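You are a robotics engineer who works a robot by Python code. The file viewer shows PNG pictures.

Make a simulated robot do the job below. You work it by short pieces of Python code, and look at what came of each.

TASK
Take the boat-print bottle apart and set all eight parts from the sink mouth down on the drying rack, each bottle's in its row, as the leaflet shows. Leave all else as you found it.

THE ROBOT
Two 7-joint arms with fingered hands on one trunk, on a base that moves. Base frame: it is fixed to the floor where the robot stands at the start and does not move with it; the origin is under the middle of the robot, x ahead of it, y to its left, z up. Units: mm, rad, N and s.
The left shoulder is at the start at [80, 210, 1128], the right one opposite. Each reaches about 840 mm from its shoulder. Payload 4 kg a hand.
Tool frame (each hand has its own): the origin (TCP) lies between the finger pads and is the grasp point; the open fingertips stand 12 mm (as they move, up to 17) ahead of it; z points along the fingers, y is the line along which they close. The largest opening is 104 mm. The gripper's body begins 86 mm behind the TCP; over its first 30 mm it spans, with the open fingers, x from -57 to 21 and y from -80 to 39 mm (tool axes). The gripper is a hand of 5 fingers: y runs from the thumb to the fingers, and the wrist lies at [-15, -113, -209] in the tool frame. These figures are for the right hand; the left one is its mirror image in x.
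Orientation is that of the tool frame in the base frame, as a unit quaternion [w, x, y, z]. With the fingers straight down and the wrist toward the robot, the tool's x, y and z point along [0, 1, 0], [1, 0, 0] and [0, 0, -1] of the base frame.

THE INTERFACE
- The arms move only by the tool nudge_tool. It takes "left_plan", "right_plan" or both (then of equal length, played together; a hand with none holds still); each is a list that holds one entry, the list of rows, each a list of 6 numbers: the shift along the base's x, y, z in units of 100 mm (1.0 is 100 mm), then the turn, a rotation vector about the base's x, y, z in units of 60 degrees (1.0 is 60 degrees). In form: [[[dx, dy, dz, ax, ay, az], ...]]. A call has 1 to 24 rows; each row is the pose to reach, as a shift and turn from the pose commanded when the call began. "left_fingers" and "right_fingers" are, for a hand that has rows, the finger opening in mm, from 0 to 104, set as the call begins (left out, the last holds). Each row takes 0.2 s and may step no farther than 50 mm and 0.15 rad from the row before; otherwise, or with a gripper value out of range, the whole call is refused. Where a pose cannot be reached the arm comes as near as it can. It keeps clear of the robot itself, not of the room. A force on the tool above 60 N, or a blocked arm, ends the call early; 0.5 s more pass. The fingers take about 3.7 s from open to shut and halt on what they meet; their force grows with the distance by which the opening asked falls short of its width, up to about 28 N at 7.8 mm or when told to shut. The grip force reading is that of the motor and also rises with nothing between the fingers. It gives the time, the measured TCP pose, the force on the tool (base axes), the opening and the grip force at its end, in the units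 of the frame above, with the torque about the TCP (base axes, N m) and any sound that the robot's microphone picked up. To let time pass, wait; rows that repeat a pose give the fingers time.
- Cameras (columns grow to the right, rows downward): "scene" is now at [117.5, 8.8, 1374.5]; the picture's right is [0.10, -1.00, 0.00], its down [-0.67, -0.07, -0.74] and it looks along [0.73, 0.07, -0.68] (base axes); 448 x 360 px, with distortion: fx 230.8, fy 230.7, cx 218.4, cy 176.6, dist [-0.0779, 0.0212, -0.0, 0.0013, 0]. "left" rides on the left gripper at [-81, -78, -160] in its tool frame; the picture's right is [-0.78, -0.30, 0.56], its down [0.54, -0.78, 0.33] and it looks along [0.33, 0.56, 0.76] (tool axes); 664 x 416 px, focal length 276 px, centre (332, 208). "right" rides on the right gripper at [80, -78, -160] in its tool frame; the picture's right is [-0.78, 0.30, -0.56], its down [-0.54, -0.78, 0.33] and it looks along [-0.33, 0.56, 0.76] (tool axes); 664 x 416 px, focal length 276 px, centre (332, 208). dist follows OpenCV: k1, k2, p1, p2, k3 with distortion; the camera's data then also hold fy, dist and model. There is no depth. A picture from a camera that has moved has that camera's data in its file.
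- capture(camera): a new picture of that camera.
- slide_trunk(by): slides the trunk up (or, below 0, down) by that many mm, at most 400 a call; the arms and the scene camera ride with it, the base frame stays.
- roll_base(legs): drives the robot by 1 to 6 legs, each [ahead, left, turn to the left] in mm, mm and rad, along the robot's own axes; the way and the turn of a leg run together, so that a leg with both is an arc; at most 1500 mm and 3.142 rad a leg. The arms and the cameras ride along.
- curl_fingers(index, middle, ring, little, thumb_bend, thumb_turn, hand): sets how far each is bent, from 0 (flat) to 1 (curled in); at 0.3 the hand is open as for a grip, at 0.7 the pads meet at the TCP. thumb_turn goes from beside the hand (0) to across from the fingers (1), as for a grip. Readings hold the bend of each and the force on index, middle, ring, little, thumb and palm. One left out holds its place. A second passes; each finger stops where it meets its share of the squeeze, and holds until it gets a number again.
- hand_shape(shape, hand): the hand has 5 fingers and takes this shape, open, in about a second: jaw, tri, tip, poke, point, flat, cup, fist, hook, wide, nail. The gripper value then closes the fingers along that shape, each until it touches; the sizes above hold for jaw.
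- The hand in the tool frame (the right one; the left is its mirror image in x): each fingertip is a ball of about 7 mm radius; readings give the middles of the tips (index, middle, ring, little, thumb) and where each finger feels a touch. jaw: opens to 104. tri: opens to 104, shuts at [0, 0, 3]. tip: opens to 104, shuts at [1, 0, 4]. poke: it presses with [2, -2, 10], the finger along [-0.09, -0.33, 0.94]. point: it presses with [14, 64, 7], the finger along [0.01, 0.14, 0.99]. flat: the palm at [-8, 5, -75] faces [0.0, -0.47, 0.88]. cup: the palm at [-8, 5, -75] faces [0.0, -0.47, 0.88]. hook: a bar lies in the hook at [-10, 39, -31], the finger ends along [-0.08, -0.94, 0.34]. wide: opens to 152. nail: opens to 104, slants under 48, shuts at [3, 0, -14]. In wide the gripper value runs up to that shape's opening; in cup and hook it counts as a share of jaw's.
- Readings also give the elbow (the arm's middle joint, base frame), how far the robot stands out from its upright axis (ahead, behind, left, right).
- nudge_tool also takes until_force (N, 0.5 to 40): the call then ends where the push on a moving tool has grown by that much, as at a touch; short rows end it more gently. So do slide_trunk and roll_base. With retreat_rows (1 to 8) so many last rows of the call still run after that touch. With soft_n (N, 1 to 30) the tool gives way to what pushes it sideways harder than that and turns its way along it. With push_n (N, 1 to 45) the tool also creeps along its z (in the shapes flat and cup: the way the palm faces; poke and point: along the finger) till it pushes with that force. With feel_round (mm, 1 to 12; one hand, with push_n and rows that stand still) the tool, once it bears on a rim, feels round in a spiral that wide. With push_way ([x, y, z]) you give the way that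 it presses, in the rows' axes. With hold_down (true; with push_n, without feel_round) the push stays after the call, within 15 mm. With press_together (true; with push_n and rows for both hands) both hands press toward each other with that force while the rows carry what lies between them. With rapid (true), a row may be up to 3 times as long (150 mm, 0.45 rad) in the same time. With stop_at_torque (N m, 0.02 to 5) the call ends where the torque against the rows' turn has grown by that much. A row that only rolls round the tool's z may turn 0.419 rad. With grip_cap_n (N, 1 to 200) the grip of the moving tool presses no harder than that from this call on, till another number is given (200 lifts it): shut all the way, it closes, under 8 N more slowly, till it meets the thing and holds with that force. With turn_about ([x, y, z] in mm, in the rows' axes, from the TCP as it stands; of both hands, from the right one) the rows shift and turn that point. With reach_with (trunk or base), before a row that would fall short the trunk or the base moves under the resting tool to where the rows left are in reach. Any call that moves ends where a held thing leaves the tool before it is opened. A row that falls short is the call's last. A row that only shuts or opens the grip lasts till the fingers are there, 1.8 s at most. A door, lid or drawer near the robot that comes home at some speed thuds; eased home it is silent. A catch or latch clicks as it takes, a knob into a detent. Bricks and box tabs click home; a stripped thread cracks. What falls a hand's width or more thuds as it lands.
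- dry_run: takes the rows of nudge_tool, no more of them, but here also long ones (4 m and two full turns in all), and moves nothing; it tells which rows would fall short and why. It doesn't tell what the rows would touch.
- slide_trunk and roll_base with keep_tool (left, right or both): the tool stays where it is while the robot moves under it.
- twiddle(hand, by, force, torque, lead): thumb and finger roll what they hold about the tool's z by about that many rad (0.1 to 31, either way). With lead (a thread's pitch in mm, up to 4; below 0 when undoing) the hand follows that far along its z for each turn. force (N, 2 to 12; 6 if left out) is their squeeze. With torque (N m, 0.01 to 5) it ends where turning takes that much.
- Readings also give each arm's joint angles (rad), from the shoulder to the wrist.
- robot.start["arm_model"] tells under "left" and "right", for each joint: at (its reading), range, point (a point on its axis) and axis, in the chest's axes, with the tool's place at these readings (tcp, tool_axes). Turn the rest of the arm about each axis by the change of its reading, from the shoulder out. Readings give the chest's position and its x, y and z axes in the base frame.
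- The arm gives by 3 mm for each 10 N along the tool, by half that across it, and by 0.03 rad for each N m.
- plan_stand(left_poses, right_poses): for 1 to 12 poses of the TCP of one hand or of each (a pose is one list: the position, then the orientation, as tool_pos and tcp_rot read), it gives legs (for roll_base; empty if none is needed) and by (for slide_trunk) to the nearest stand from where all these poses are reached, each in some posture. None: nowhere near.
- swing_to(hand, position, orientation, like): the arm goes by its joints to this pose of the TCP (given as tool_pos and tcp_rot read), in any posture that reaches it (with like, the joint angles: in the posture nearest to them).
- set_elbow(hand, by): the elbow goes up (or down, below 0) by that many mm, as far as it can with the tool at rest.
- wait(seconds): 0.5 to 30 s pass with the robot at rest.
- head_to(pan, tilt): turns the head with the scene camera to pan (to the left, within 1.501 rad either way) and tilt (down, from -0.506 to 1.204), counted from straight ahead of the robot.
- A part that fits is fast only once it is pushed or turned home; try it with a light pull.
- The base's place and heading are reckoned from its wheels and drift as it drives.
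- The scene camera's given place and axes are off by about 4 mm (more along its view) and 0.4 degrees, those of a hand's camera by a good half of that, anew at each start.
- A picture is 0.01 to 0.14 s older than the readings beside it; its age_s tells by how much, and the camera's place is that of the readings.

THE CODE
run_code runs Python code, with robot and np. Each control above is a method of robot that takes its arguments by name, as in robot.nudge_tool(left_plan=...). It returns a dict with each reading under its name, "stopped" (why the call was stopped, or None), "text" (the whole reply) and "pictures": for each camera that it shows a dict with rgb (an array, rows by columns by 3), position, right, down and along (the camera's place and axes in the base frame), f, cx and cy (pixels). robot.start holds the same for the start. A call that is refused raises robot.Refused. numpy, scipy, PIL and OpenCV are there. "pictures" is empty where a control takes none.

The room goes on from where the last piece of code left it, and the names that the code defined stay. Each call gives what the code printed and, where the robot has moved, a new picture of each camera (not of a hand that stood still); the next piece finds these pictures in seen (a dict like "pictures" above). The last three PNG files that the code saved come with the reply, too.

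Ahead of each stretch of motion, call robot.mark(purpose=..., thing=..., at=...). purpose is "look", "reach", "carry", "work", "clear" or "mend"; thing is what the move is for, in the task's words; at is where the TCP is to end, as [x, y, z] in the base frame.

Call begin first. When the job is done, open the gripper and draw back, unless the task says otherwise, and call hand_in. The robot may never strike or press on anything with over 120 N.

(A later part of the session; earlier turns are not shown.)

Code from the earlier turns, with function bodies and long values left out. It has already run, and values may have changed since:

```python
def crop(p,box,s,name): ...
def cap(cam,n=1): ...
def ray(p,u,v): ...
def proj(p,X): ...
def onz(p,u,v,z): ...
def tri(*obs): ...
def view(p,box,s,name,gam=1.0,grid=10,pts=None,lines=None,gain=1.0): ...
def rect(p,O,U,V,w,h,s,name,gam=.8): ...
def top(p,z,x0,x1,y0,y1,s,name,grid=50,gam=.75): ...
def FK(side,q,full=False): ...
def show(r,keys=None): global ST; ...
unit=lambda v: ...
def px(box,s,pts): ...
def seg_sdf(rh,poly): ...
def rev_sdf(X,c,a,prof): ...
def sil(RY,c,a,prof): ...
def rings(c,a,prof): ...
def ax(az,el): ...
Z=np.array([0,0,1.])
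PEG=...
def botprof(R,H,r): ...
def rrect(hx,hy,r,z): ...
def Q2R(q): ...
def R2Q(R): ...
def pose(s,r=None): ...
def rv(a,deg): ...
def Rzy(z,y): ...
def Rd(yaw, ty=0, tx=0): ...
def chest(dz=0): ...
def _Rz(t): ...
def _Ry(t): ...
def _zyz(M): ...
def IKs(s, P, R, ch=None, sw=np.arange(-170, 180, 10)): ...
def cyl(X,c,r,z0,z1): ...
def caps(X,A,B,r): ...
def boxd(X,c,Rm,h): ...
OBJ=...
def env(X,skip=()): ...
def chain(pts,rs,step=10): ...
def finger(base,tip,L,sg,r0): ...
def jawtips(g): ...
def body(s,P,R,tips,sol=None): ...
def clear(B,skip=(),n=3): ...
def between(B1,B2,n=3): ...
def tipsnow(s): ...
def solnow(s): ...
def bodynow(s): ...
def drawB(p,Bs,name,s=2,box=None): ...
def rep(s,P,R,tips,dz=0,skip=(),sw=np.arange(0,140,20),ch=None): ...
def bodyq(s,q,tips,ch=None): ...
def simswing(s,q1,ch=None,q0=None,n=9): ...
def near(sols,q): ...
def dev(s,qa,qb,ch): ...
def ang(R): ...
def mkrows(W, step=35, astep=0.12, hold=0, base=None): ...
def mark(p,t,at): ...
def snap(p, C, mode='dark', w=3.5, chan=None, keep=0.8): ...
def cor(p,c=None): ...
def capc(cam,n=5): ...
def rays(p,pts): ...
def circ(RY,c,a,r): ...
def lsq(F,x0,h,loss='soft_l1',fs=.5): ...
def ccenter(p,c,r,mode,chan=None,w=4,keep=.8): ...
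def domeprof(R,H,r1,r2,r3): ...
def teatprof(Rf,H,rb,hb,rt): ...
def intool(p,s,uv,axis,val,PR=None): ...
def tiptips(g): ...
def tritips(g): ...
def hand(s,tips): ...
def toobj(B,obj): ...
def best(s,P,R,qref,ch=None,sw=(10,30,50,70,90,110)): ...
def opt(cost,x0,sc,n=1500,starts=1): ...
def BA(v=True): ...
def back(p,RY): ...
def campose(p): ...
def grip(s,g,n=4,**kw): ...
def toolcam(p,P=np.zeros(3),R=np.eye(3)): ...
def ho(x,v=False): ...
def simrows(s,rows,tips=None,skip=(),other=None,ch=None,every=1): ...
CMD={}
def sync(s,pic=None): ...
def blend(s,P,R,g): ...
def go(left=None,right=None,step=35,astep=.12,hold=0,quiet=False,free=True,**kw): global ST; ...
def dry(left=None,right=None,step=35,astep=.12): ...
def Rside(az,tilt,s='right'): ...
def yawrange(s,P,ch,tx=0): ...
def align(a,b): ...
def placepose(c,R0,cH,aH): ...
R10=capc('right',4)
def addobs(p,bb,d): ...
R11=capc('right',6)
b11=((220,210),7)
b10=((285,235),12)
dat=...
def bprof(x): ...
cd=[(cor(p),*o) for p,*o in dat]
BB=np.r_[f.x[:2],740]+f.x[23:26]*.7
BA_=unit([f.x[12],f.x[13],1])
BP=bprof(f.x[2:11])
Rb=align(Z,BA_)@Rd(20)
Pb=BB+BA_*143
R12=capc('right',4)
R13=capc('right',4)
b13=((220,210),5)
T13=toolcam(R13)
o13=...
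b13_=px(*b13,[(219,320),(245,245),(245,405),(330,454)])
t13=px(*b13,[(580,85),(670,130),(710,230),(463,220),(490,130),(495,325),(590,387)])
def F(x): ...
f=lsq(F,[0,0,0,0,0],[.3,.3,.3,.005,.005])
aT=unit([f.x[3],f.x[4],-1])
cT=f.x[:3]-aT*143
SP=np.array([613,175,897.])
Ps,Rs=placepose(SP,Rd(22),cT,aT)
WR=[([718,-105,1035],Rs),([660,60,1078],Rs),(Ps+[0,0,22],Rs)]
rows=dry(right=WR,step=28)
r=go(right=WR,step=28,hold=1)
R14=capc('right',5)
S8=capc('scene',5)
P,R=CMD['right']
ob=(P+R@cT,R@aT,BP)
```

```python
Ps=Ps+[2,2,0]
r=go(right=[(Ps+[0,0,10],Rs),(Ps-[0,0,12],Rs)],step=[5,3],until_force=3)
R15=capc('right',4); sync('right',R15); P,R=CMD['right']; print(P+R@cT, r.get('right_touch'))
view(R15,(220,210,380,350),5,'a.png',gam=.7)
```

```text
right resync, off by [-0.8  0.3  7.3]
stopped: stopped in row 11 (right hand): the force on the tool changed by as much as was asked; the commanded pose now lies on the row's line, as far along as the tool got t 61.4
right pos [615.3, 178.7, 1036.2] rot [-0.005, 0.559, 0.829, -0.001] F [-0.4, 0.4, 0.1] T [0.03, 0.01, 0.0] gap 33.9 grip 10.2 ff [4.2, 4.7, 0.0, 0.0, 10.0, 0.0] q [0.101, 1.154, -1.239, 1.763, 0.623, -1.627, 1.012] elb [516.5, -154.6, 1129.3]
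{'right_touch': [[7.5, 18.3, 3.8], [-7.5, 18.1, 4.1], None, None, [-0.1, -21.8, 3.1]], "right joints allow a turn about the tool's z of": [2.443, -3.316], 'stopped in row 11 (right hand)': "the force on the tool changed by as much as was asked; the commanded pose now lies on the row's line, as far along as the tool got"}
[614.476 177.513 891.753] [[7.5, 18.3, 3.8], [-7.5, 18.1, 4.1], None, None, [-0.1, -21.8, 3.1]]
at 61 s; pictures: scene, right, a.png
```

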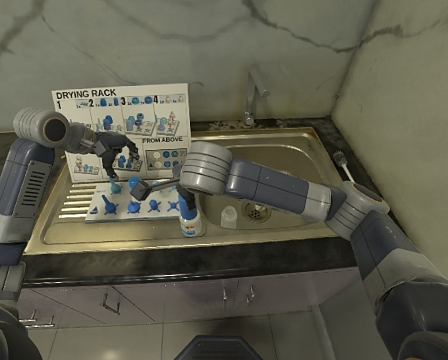

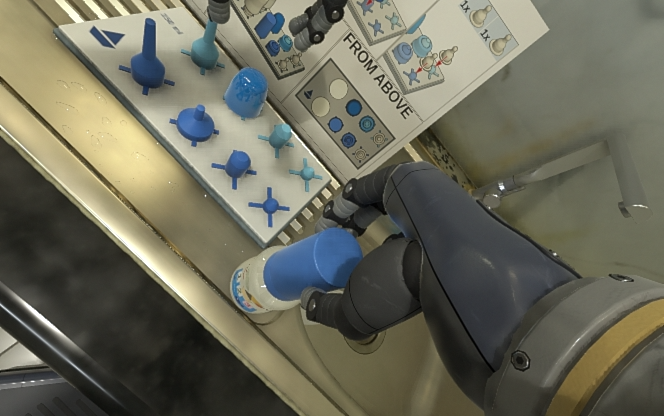

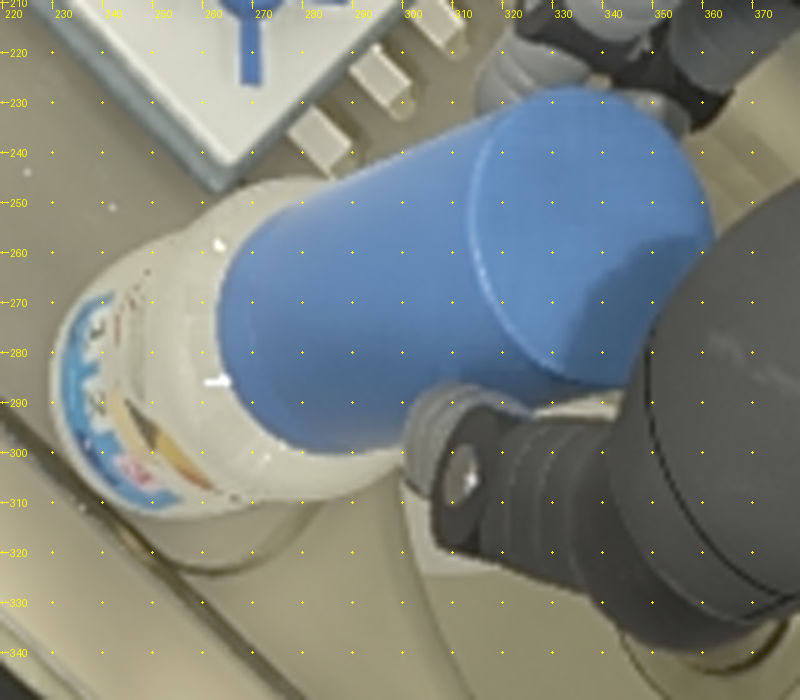

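```python
SP=P+R@cT; bob=(SP,Z,BP)
Rh=Rside(112,15); dirh=ax(np.radians(112),0); Ph=SP+dirh*2.5; Ph[2]=950
mark('reach','body of the boat-print bottle',Ph)
r=grip('right',66,n=1)
R16=capc('right',4)
W1=[(P-dirh*22+[0,0,2],R@rv([0,1,0],6)),(P-dirh*50+[0,0,-10],R@rv([0,1,0],25))]
rows,_=mkrows({'right':W1},15,.1,0,CMD); print([min(toobj(body('right',*a,tipsnow('right')),bob).values()) for a in rows['right']])
view(R16,(220,210,380,350),5,'a.png',gam=.7)
W2=[(Ph-dirh*50+[0,0,14],Rh),(Ph,Rh)]
rows,_=mkrows({'right':W2},18,.11,0,{'right':W1[-1]}); print([min(toobj(body('right',*a,jawtips(80)),bob).values()) for a in rows['right']])
simrows('right',rows['right'],jawtips(84),every=3)
```

```text
stopped: None t 63.4
right pos [614.6, 178.7, 1035.1] rot [-0.005, 0.559, 0.829, -0.001] F [1.2, -1.1, 0.2] T [0.04, 0.02, 0.03] gap 65.9 grip 0.0 ff [0.0, 0.1, 0.0, 0.0, 0.0, 0.0] q [0.105, 1.15, -1.241, 1.765, 0.621, -1.625, 1.011] elb [514.0, -156.4, 1132.7]
{'left_mean force': [0.13, -0.01, 0.12], 'right_mean force': [0.05, -0.1, 0.48], "right joints allow a turn about the tool's z of": [2.443, -3.491]}
[[9.7, 39.4, 4.0], [-9.3, 39.8, 3.8], [-25.4, -7.1, -55.4], [-35.4, -7.4, -62.1], [0.0, -39.9, 3.7]]
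[9.9, 14.0, 17.0, 20.0, 23.9, 28.4]
[35.7, 35.2, 34.7, 34.3, 33.5, 30.6, 29.1, 27.9, 17.2, 10.4, 9.6]
0 [ 634.  133. 1018.] sw 40 [ 0.53  0.78 -1.11  1.79  0.9  -1.24  0.67] dq 0.43 mg 0.77 [(91.8, 'fore', 'counter'), (107.3, 'mid', 'rack')] 
3 [634. 133. 995.] sw 25 [ 0.58  0.51 -0.94  1.67  1.1  -1.15  0.38] dq 0.10 mg 0.86 [(68.1, 'rng', 'counter'), (84.5, 'mid', 'rack')] 
6 [633. 133. 972.] sw 25 [ 0.72  0.43 -1.04  1.47  1.51 -1.02  0.1 ] dq 0.14 mg 0.98 [(39.4, 'rng', 'counter'), (61.9, 'rng', 'rack')] 
9 [620. 164. 955.] sw 25 [ 0.7   0.38 -1.12  1.4   1.65 -0.92  0.  ] dq 0.05 mg 1.09 [(8.7, 'lit', 'counter'), (23.1, 'rng', 'rack')] 
10 [614. 180. 950.] sw 25 [ 0.69  0.37 -1.16  1.4   1.65 -0.87  0.  ] dq 0.05 mg 1.14 [(4.0, 'lit', 'counter'), (8.9, 'rng', 'rack')]
at 63 s; pictures: scene, right, a.png
```

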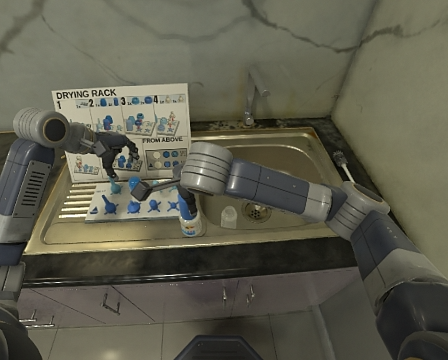

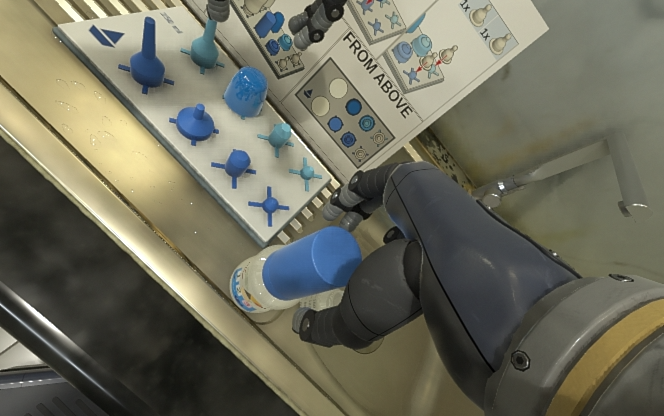

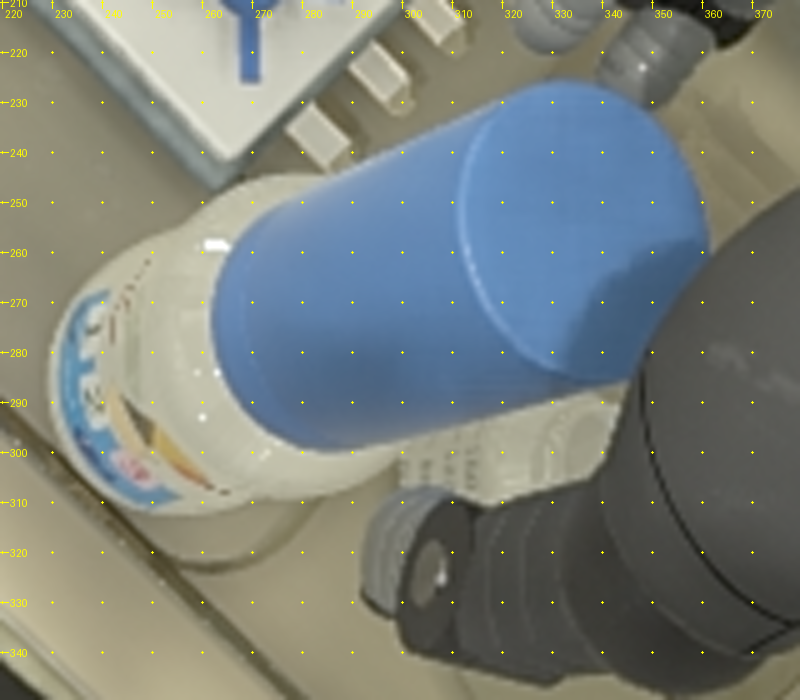

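```python
r=go(right=W1,step=15,astep=.12,quiet=True)
r=robot.hand_shape(shape='jaw',hand='right'); ST=r
RLw=Rd(-45)
W2=[(Ph-dirh*50+[0,0,14],Rh),(Ph+[0,0,1],Rh)]; WL=[([660,265,1095],RLw),(SP+[0,0,190],RLw)]
rows,_=mkrows({'right':W2,'left':WL},[18,18],.12,0,CMD); cl=[between(body('right',*a,jawtips(84)),body('left',*b,tritips(58)),1)[0][0] for a,b in zip(rows['right'],rows['left'])]; print(cl)
assert min(cl)>20
r=go(right=W2,left=WL,step=[18,18],astep=.12,right_fingers=80,left_fingers=60,hold=1); print(r['right_fingertips'])
R17=capc('right',5); L11=capc('left',5)
view(R17,(220,130,460,370),4,'a.png',gam=.7,lines=rings(*bob)); view(L11,(290,190,490,370),5,'b.png',gam=.7,lines=rings(*bob))
print(clear(bodynow('right'),n=4),between(bodynow('right'),bodynow('left')))
```

```text
[162.6, 151.0, 141.3, 133.7, 128.7, 126.3, 126.8, 130.2, 119.6, 111.2, 104.5, 96.7, 88.5, 83.1]
stopped: None t 69.3
left pos [615.4, 177.3, 1084.4] rot [0.002, 0.924, 0.382, 0.001] F [0.6, -0.5, 0.0] T [-0.03, -0.01, 0.03] gap 61.4 grip 0.1 ff [0.0, 0.0, 0.1, 0.0, 0.0, 0.0] q [0.614, 1.023, -0.958, 1.976, 1.031, -1.651, 0.187] elb [446.7, 468.1, 1090.5]
right pos [613.3, 177.4, 949.7] rot [-0.502, 0.444, 0.658, 0.342] F [-0.7, 0.5, -0.4] T [0.0, 0.0, -0.01] gap 79.8 grip 0.0 ff [0.0, 0.0, 0.0, 0.0, 0.0, 0.0] q [0.642, 0.311, -1.047, 1.424, 1.569, -0.922, 0.01] elb [303.0, -174.5, 967.0]
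{"left joints allow a turn about the tool's z of": [3.142, -2.618], "right joints allow a turn about the tool's z of": [2.793, -1.571]}
[[5.6, 47.1, 3.7], [-11.0, 46.4, 4.6], [-26.5, 47.2, -0.2], [-42.0, 47.9, -13.8], [0.1, -48.4, 2.3]]
[(4.7, 'lit', 'counter'), (11.9, 'rng', 'rack'), (65.0, 'lit', 'pbottle'), (82.9, 'idx', 'prF')] [(86.7, 'idx', 'mid'), (86.9, 'idx', 'idx'), (88.0, 'palm', 'idx')]
at 69 s; pictures: scene, right, left, a.png, b.png
```

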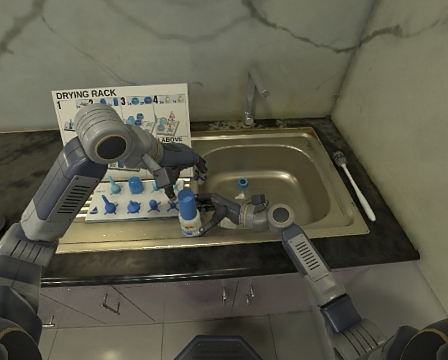

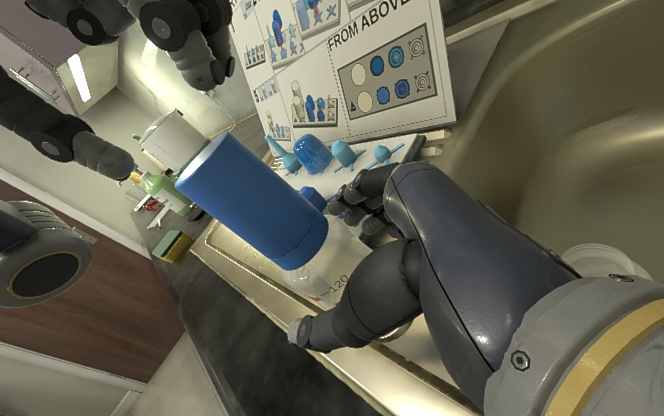

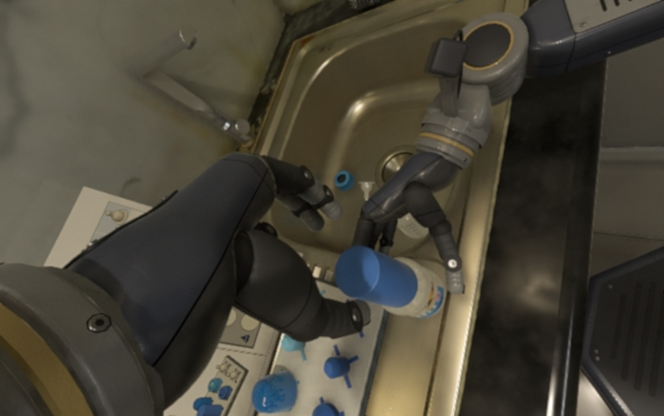

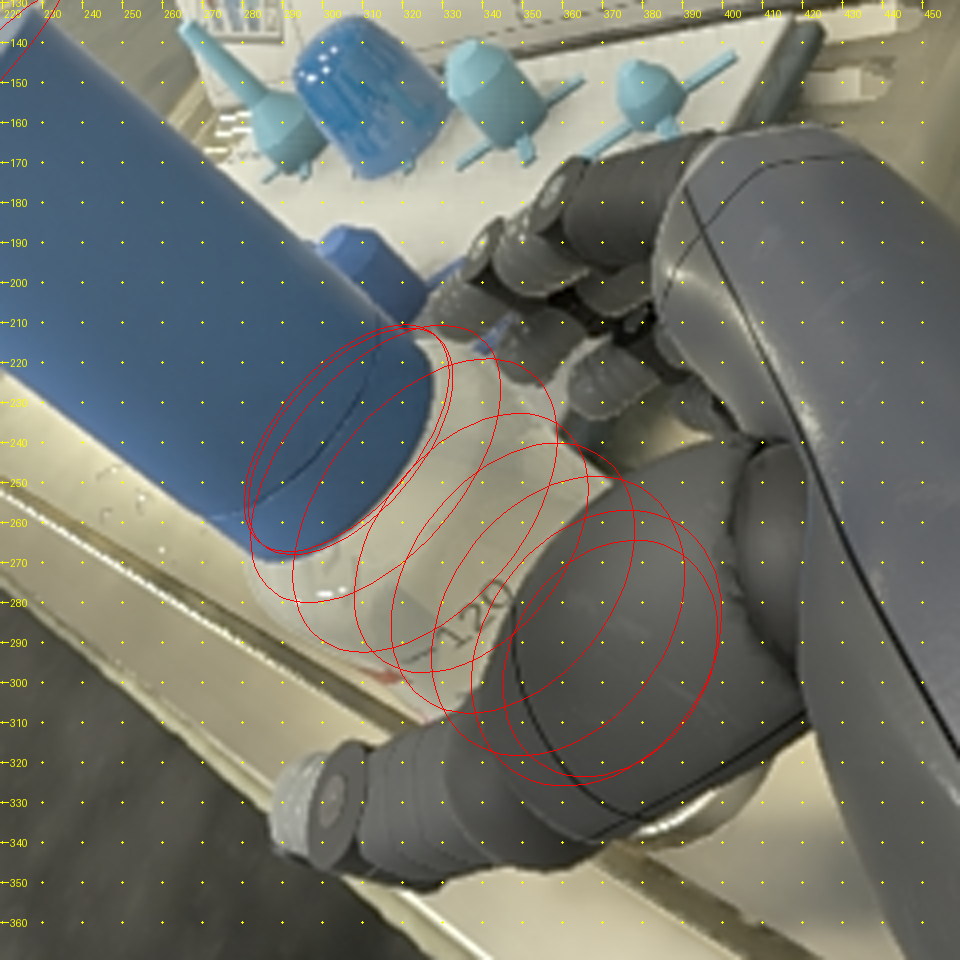

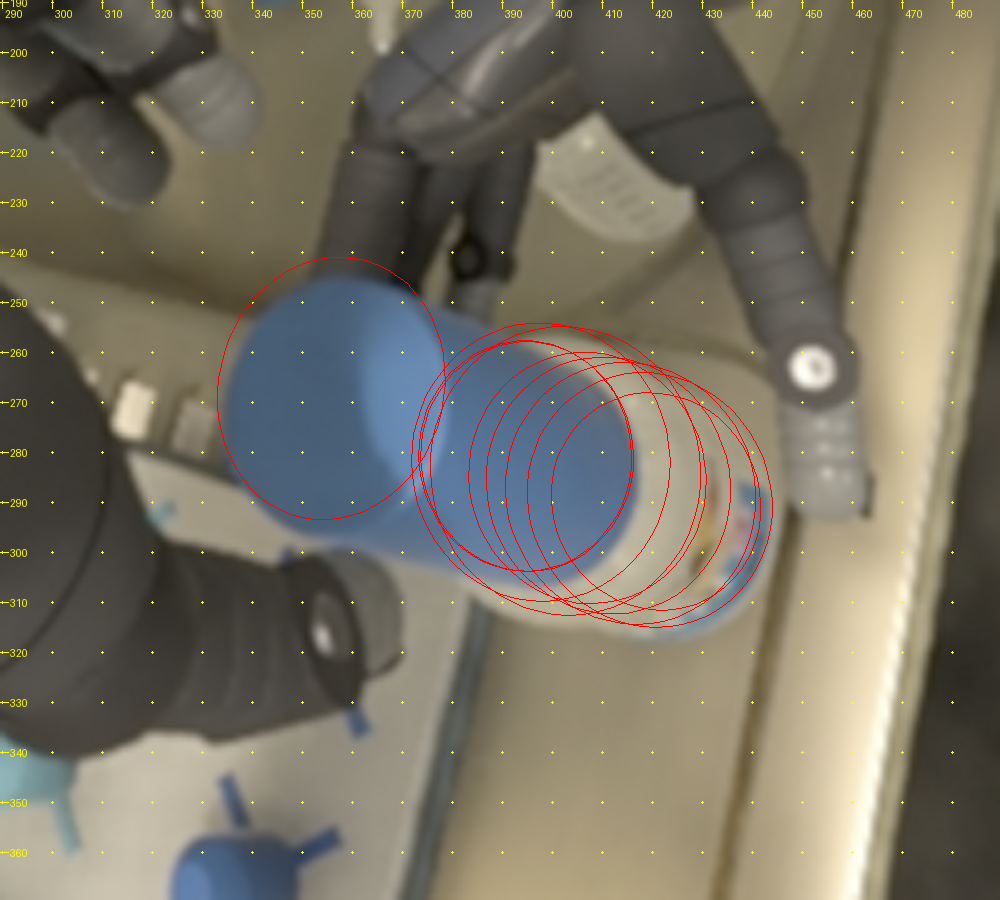

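```python
print(CMD['right'][0],campose(R17)[0],CMD['left'][0],campose(L11)[0])
for s,p in (('right',R17),('left',L11)): blend(s,*campose(p),.3)
TR=toolcam(R17,*CMD['right']); TL=toolcam(L11,*CMD['left'])
view(R17,(165,120,345,290),6,'a.png',gam=.7)
bA=((220,130),4); bB_=((290,190),5)
oA=px(*bA,[(100,62),(250,195),(400,325),(0,365),(120,455),(235,545)]); botA=px(*bA,[(433,380),(420,445),(380,505),(320,552),(270,561)]); seamA=px(*bA,[(368,385),(340,437),(290,485),(235,515)])
oB=px(*bB_,[(345,275),(440,303),(530,345),(440,570),(330,535),(250,480),(224,405),(260,315)]); botB=px(*bB_,[(590,372),(635,450),(620,540),(540,585)]); topB=px(*bB_,[(345,275),(420,315),(449,400),(410,500),(330,535),(250,480),(224,405),(260,315)])
def F(x):
    a=unit([x[5],x[6],1]); c=x[:3]; pr=[(x[7],0),(x[8],x[4])]; c2=c+x[9:12]
    return np.r_[sil(rays(TR,oA),c,a,pr),circ(rays(TR,botA),c,a,x[7]),circ(rays(TR,seamA),c+a*x[3],a,x[7]-.2),sil(rays(TL,oB),c2,a,pr),circ(rays(TL,botB),c2,a,x[7]),circ(rays(TL,topB),c2+a*x[4],a,x[8]),x[9:]*.3]
f=lsq(F,[614,179,975,12,77,0,0,22,20,0,0,0],[.3]*5+[.005]*2+[.3]*5); print(f.x,np.abs(f.fun).max())
```

```text
[613.468 179.102 950.61 ] [612.416 177.097 950.698] [ 614.753  177.449 1082.547] [ 614.443  176.28  1082.831]
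[612.895 180.94  973.523  13.236  78.552  -0.003  -0.006  22.428  19.705  -0.301  -0.236   0.265] 1.0236459189603067
at 69 s; pictures: a.png
```

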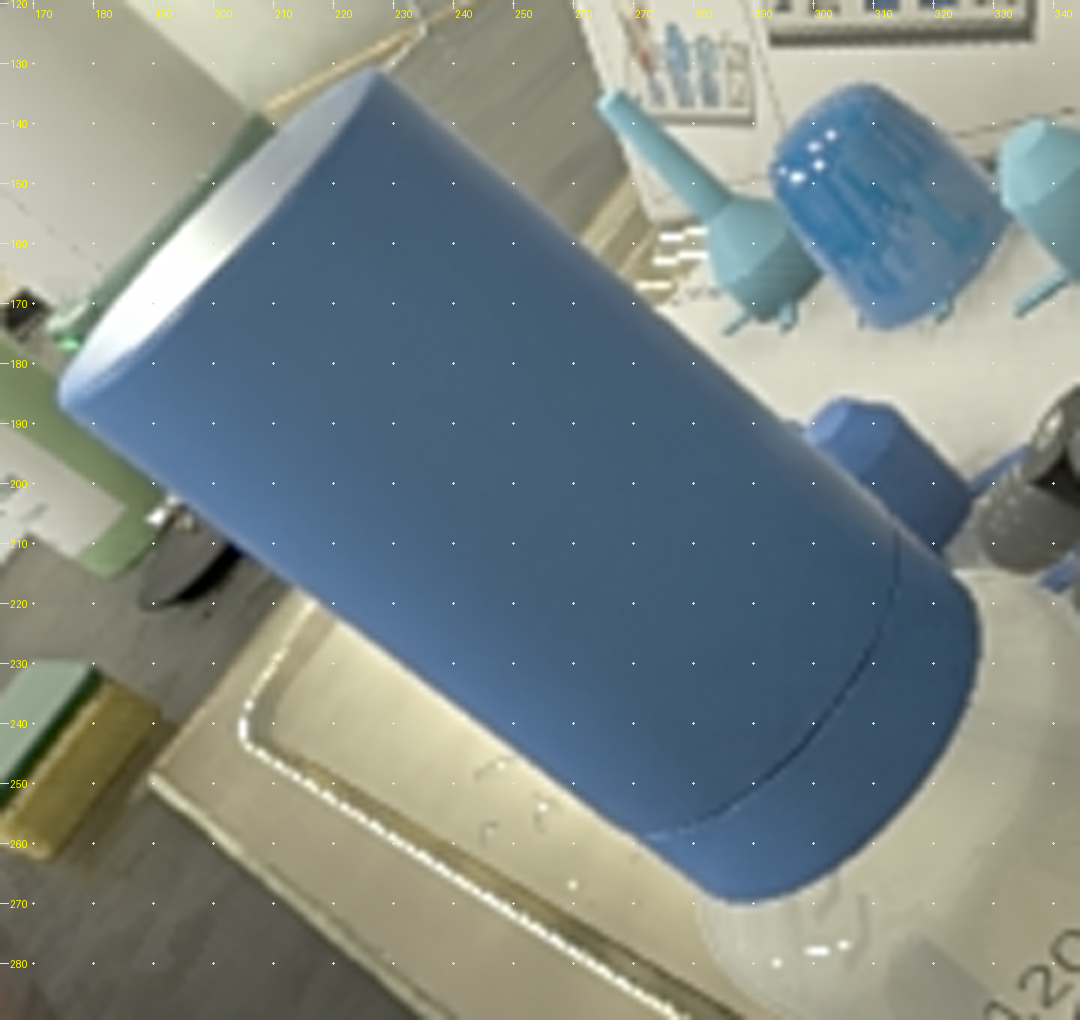

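```python
SP=np.array([612.8,180.8,892.]); Ph=SP+dirh*2.5; Ph[2]=949.5
mark('reach','cap of the boat-print bottle',[612.5,180.3,1035])
r=go(right=[(Ph,Rh),(Ph,Rh)],left=[([612.5,180.3,1068],RLw),([612.5,180.3,1035],RLw)],step=12,right_fingers=62,quiet=True)
r=grip('right',0,n=2,grip_cap_n=200); print(r.get('right_touch'))
R18=capc('right',4); L12=capc('left',4)
view(R18,(165,100,400,350),4,'a.png',gam=.7); view(L12,(280,170,480,350),5,'b.png',gam=.7,lines=rings([612.6,180.5,973.5],Z,[(22.4,0),(19.7,78.5)]))
```

```text
stopped: None t 72.5
right pos [613.1, 183.6, 949.6] rot [-0.502, 0.444, 0.658, 0.343] F [0.1, -0.1, 0.5] T [0.02, -0.05, 0.01] gap 42.5 grip 28.0 ff [14.1, 9.6, 3.5, 0.0, 27.0, 0.0] q [0.628, 0.311, -1.047, 1.421, 1.569, -0.906, 0.01] elb [306.1, -170.6, 969.5]
{'left_mean force': [-0.04, 0.05, 0.09], 'right_mean force': [0.16, 0.16, 0.25], 'right_touch': [[5.6, 27.0, 3.0], [-11.0, 25.7, 4.9], [-26.6, 26.6, -0.6], None, [0.9, -28.7, 2.4]], "right joints allow a turn about the tool's z of": [2.793, -1.571]}
[[5.7, 30.6, 3.8], [-10.9, 31.5, 4.2], [-27.1, 30.8, -0.2], [-42.3, 25.7, -12.2], [1.4, -32.8, 3.0]]
[[5.6, 27.0, 3.0], [-11.0, 25.7, 4.9], [-26.6, 26.6, -0.6], None, [0.9, -28.7, 2.4]]
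at 72 s; pictures: scene, right, left, a.png, b.png
```

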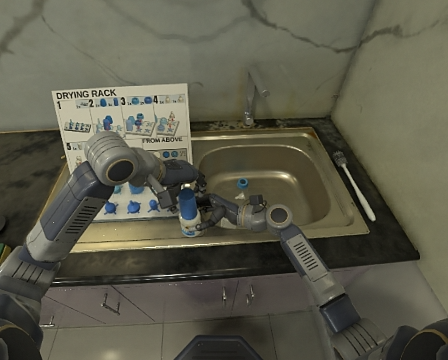

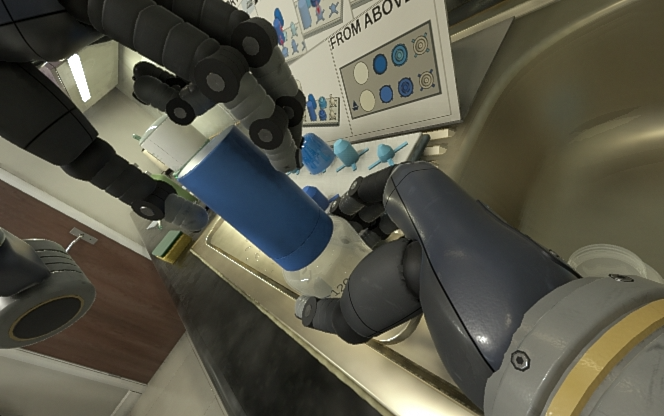

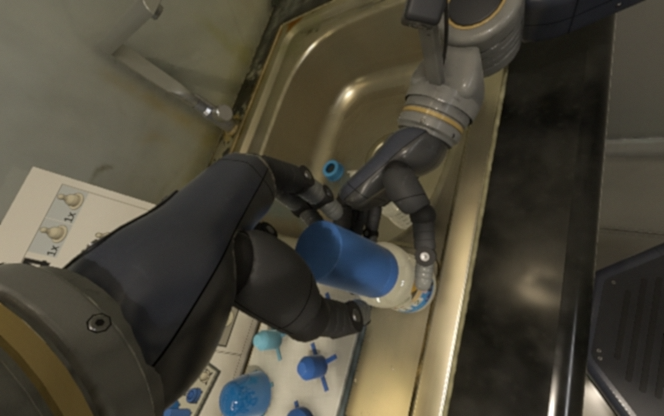

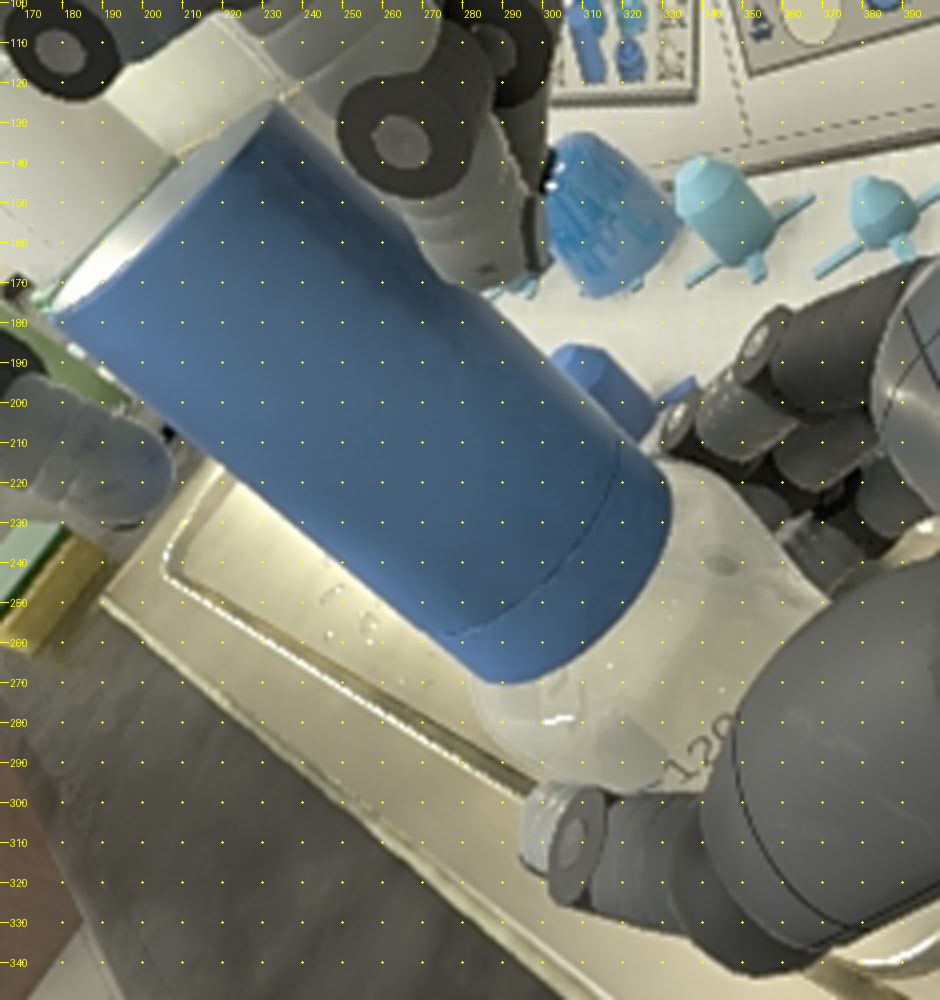

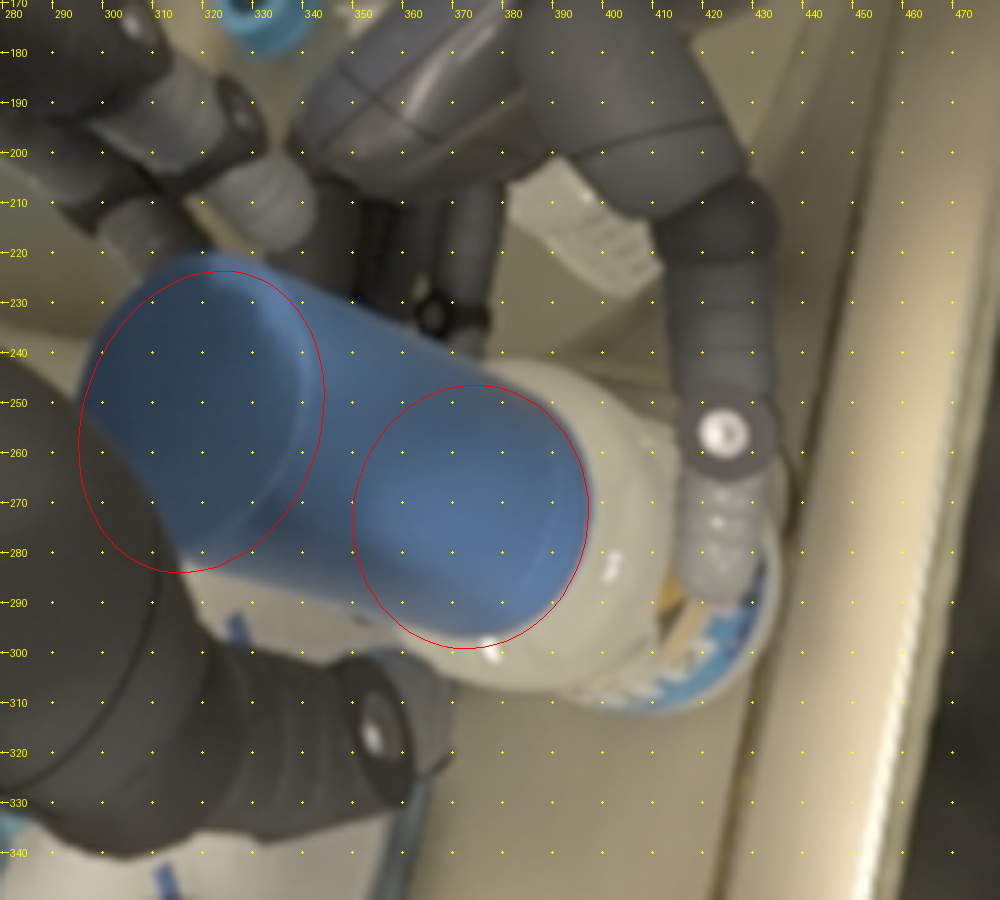

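```python
Pc=np.array([614.5,180.0,1035.])
r=go(left=[(Pc,RLw)],hold=3,left_fingers=44,quiet=True)
r=grip('left',0,n=2,grip_cap_n=200); show(r,['right'])
mark('work','cap of the boat-print bottle',Pc+[2,0,70])
r=go(left=[(Pc+[.3,0,14],RLw)],step=2,until_force=22); show(r,['right']); print([l for l in r['text'].split('\n') if 'sound' in l or 'hear' in l])
R19=capc('right',4); view(R19,(145,80,400,350),4,'a.png',gam=.7)
```

```text
stopped: None t 75.0
left pos [614.8, 179.5, 1035.3] rot [0.001, 0.924, 0.383, 0.001] F [-1.3, 1.0, 0.3] T [0.01, 0.06, 0.03] gap 31.8 grip 27.7 ff [12.5, 11.5, 0.1, 0.0, 25.8, 0.0] q [0.698, 0.887, -1.08, 1.983, 0.925, -1.553, 0.106] elb [410.4, 469.1, 1059.7]
{'left_mean force': [-0.32, 0.03, 0.19], 'left_touch': [[-8.2, 20.8, 3.9], [7.5, 21.6, 2.7], None, None, [0.4, -18.4, 2.9]], 'right_mean force': [0.35, -0.33, 1.02], 'right_touch': [[6.3, 26.7, 3.2], [-10.6, 26.0, 4.3], [-26.9, 26.0, 0.4], None, [1.2, -28.1, 2.7]], "left joints allow a turn about the tool's z of": [3.316, -2.618]}
[[-8.7, 25.2, 4.1], [9.3, 25.0, 3.0], [24.7, -7.3, -61.1], [35.4, -7.4, -66.7], [-0.8, -22.9, 2.6]]
stopped: None t 75.0
right pos [613.2, 183.4, 949.7] rot [-0.502, 0.445, 0.658, 0.342] F [0.2, 0.0, 1.3] T [-0.02, -0.01, -0.05] gap 41.6 grip 27.9 ff [13.2, 10.4, 3.7, 0.0, 27.7, 0.0] q [0.63, 0.311, -1.047, 1.422, 1.567, -0.906, 0.012] elb [306.0, -173.9, 969.4]
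{'left_mean force': [-0.32, 0.03, 0.19], 'left_touch': [[-8.2, 20.8, 3.9], [7.5, 21.6, 2.7], None, None, [0.4, -18.4, 2.9]], 'right_mean force': [0.35, -0.33, 1.02], 'right_touch': [[6.3, 26.7, 3.2], [-10.6, 26.0, 4.3], [-26.9, 26.0, 0.4], None, [1.2, -28.1, 2.7]], "left joints allow a turn about the tool's z of": [3.316, -2.618]}
stopped: None t 76.7
left pos [613.5, 179.3, 1048.7] rot [0.001, 0.924, 0.383, 0.0] F [0.5, -0.2, -0.9] T [-0.04, -0.04, -0.01] gap 31.1 grip 27.9 ff [12.2, 12.4, 0.0, 0.0, 25.7, 0.0] q [0.677, 0.925, -1.042, 1.984, 0.96, -1.585, 0.127] elb [423.2, 467.5, 1068.6]
{'left_touch': [[-7.0, 21.0, 4.4], [7.2, 21.2, 3.7], None, None, [0.6, -18.9, 3.0]], 'right_touch': [[5.8, 26.1, 3.0], [-10.8, 25.8, 4.4], [-27.3, 25.9, 0.0], [-41.9, 20.8, -10.3], [0.2, -29.0, 2.9]], "left joints allow a turn about the tool's z of": [3.142, -2.618], 'heard': 'pop'}
stopped: None t 76.7
right pos [612.9, 183.7, 949.6] rot [-0.503, 0.445, 0.658, 0.342] F [-0.6, 1.4, 1.1] T [-0.04, -0.02, -0.02] gap 41.6 grip 27.9 ff [13.4, 9.7, 4.3, 0.2, 28.3, 0.0] q [0.628, 0.311, -1.047, 1.422, 1.567, -0.906, 0.012] elb [306.0, -173.9, 969.4]
{'left_touch': [[-7.0, 21.0, 4.4], [7.2, 21.2, 3.7], None, None, [0.6, -18.9, 3.0]], 'right_touch': [[5.8, 26.1, 3.0], [-10.8, 25.8, 4.4], [-27.3, 25.9, 0.0], [-41.9, 20.8, -10.3], [0.2, -29.0, 2.9]], "left joints allow a turn about the tool's z of": [3.142, -2.618], 'heard': 'pop'}
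['heard: pop']
at 77 s; pictures: scene, left, a.png
```

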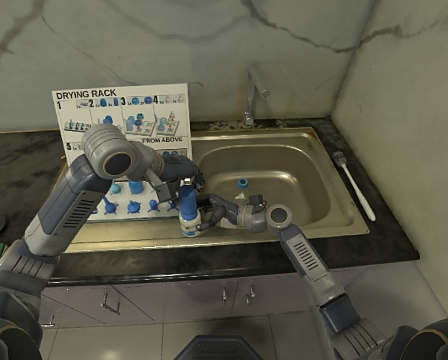

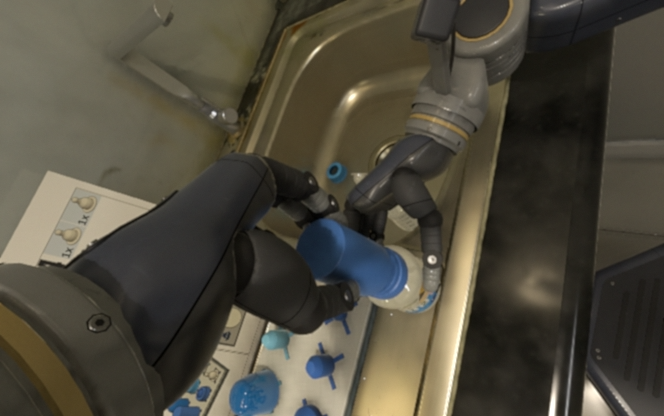

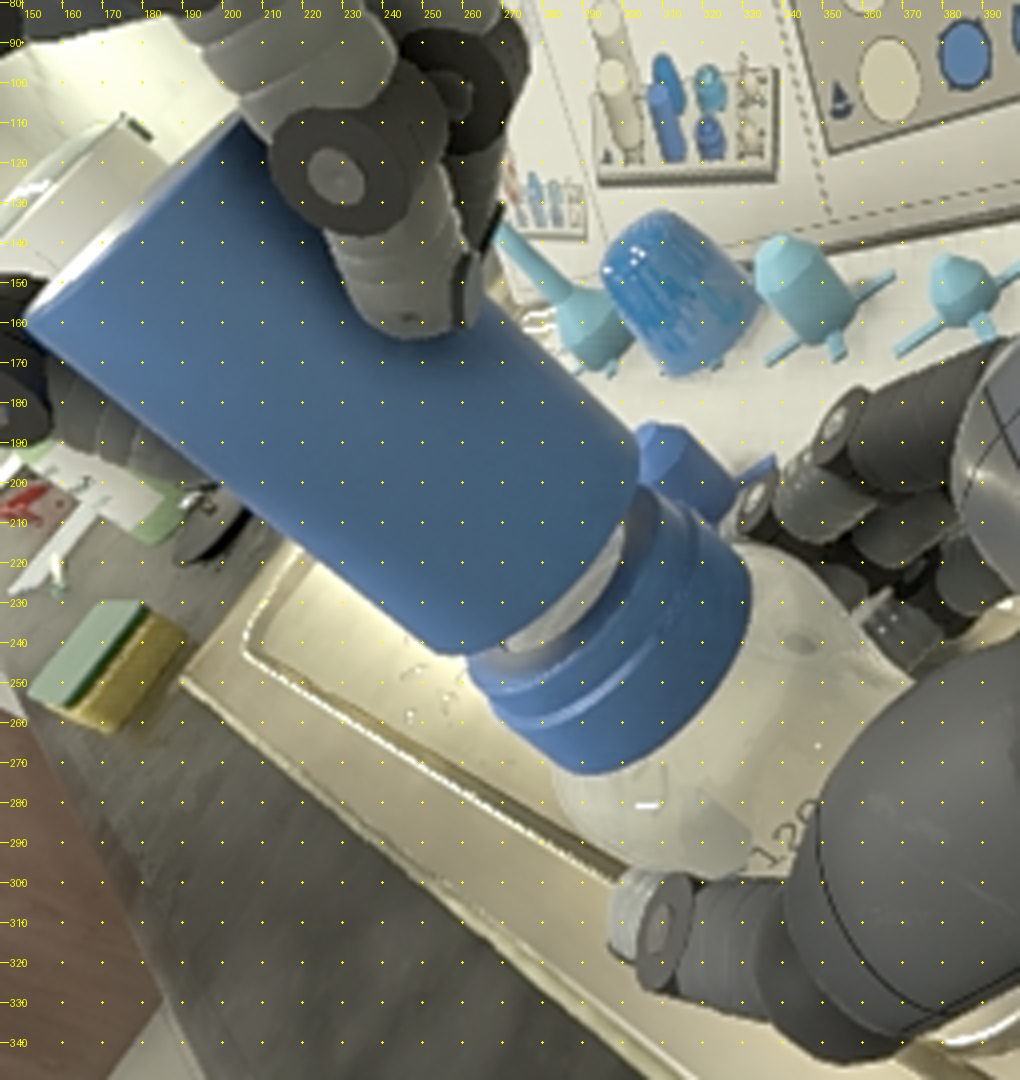

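```python
L13=capc('left',5); blend('left',*campose(L13),.3); blend('right',*campose(R19),.3)
TR=toolcam(R19,*CMD['right']); TL=toolcam(L13,*CMD['left']); PLc,RLc=CMD['left']
bA=((145,80),4)
oA=px(*bA,[(28,320),(200,475),(420,645),(500,305),(630,440),(235,112)]); botA=px(*bA,[(641,470),(615,530),(560,600),(500,645),(460,656)]); topA=px(*bA,[(28,318),(120,247),(200,168)])
def F(x):
    a=RLc@unit([x[3],x[4],-1]); c=PLc+RLc@x[:3]; pr=[(x[6],0),(x[7],x[5])]
    return np.r_[sil(rays(TR,oA),c,a,pr),circ(rays(TR,botA),c,a,x[6]),circ(rays(TR,topA),c+a*x[5],a,x[7]),(x[5:]-[65.3,22.1,20])*[.5,2,2],(x[:2]+x[3:5]*(x[2]-3)-[0,1.8])*.5]
f=lsq(F,[0,0,48,0,0,65,22,20],[.3]*3+[.005]*2+[.3]*3); print(f.x,np.abs(f.fun).max())
cH=f.x[:3]; aH=unit([f.x[3],f.x[4],-1]); TP=[(f.x[6],0),(f.x[7],f.x[5])]
view(TL,(280,200,420,330),7,'a.png',gam=.7,lines=rings(PLc+RLc@cH,RLc@aH,TP))
Pp,Rp=placepose([*PEG['cF'],960],Rd(-35),cH,aH)
rep('left',Pp-[0,0,47],Rp,tritips(56),sw=[50])
WL=[(PLc+[1,0,52],RLc),([645,280,1085],Rp),(Pp,Rp)]
mark('carry','cap of the boat-print bottle',Pp-[0,0,47])
r=go(left=WL,step=[14,28,22],hold=1,grip_cap_n=12)
L14=capc('left',5); R20=capc('right',5); blend('left',*campose(L14),.3); P,R=CMD['left']
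view(toolcam(L14,P,R),(280,170,480,350),5,'b.png',gam=.7,lines=rings(P+R@cH,R@aH,TP)+sum([rings([*PEG[k],910],Z,[(24.7,0)]) for k in PEG],[]))
view(R20,(190,150,380,320),6,'c.png',gam=.7)
```

```text
[ 0.051 -1.302 46.573 -0.017  0.036 64.928 22.095 20.058] 0.7661318109224334
 hand [(12.6, 'mid', 'pcB'), (22.7, 'thb', 'pcF'), (27.4, 'idx', 'prF')]
  sw 50 [ 1.21  0.89 -1.27  1.68  1.14 -1.24 -0.36] mg 0.65 d 371 [ 312.  531. 1064.] [(133.5, 'fore', 'counter')]
  sw 50 [ 1.21  0.89 -1.27  1.68 -2.    1.24  2.78] mg 0.22 d 371 [ 312.  531. 1064.] [(133.5, 'fore', 'counter')]
stopped: None t 80.4
left pos [669.7, 361.0, 1006.3] rot [0.016, 0.887, 0.462, 0.0] F [0.3, -0.1, 0.4] T [0.01, 0.04, -0.01] gap 34.5 grip 11.4 ff [6.4, 5.9, 0.0, 0.0, 11.1, 0.1] q [1.047, 0.806, -0.932, 1.73, 1.038, -1.513, -0.365] elb [339.3, 497.6, 1044.3]
{'left_touch': [[-6.0, 20.2, 3.9], [7.8, 19.8, 3.8], None, None, [0.8, -20.3, 3.2]], 'right_touch': [[6.0, 26.5, 3.3], [-11.2, 26.4, 4.2], [-26.5, 26.4, 0.1], None, [-0.5, -29.7, 3.6]], "left joints allow a turn about the tool's z of": [2.793, -1.571]}
at 80 s; pictures: scene, left, a.png, b.png, c.png
```

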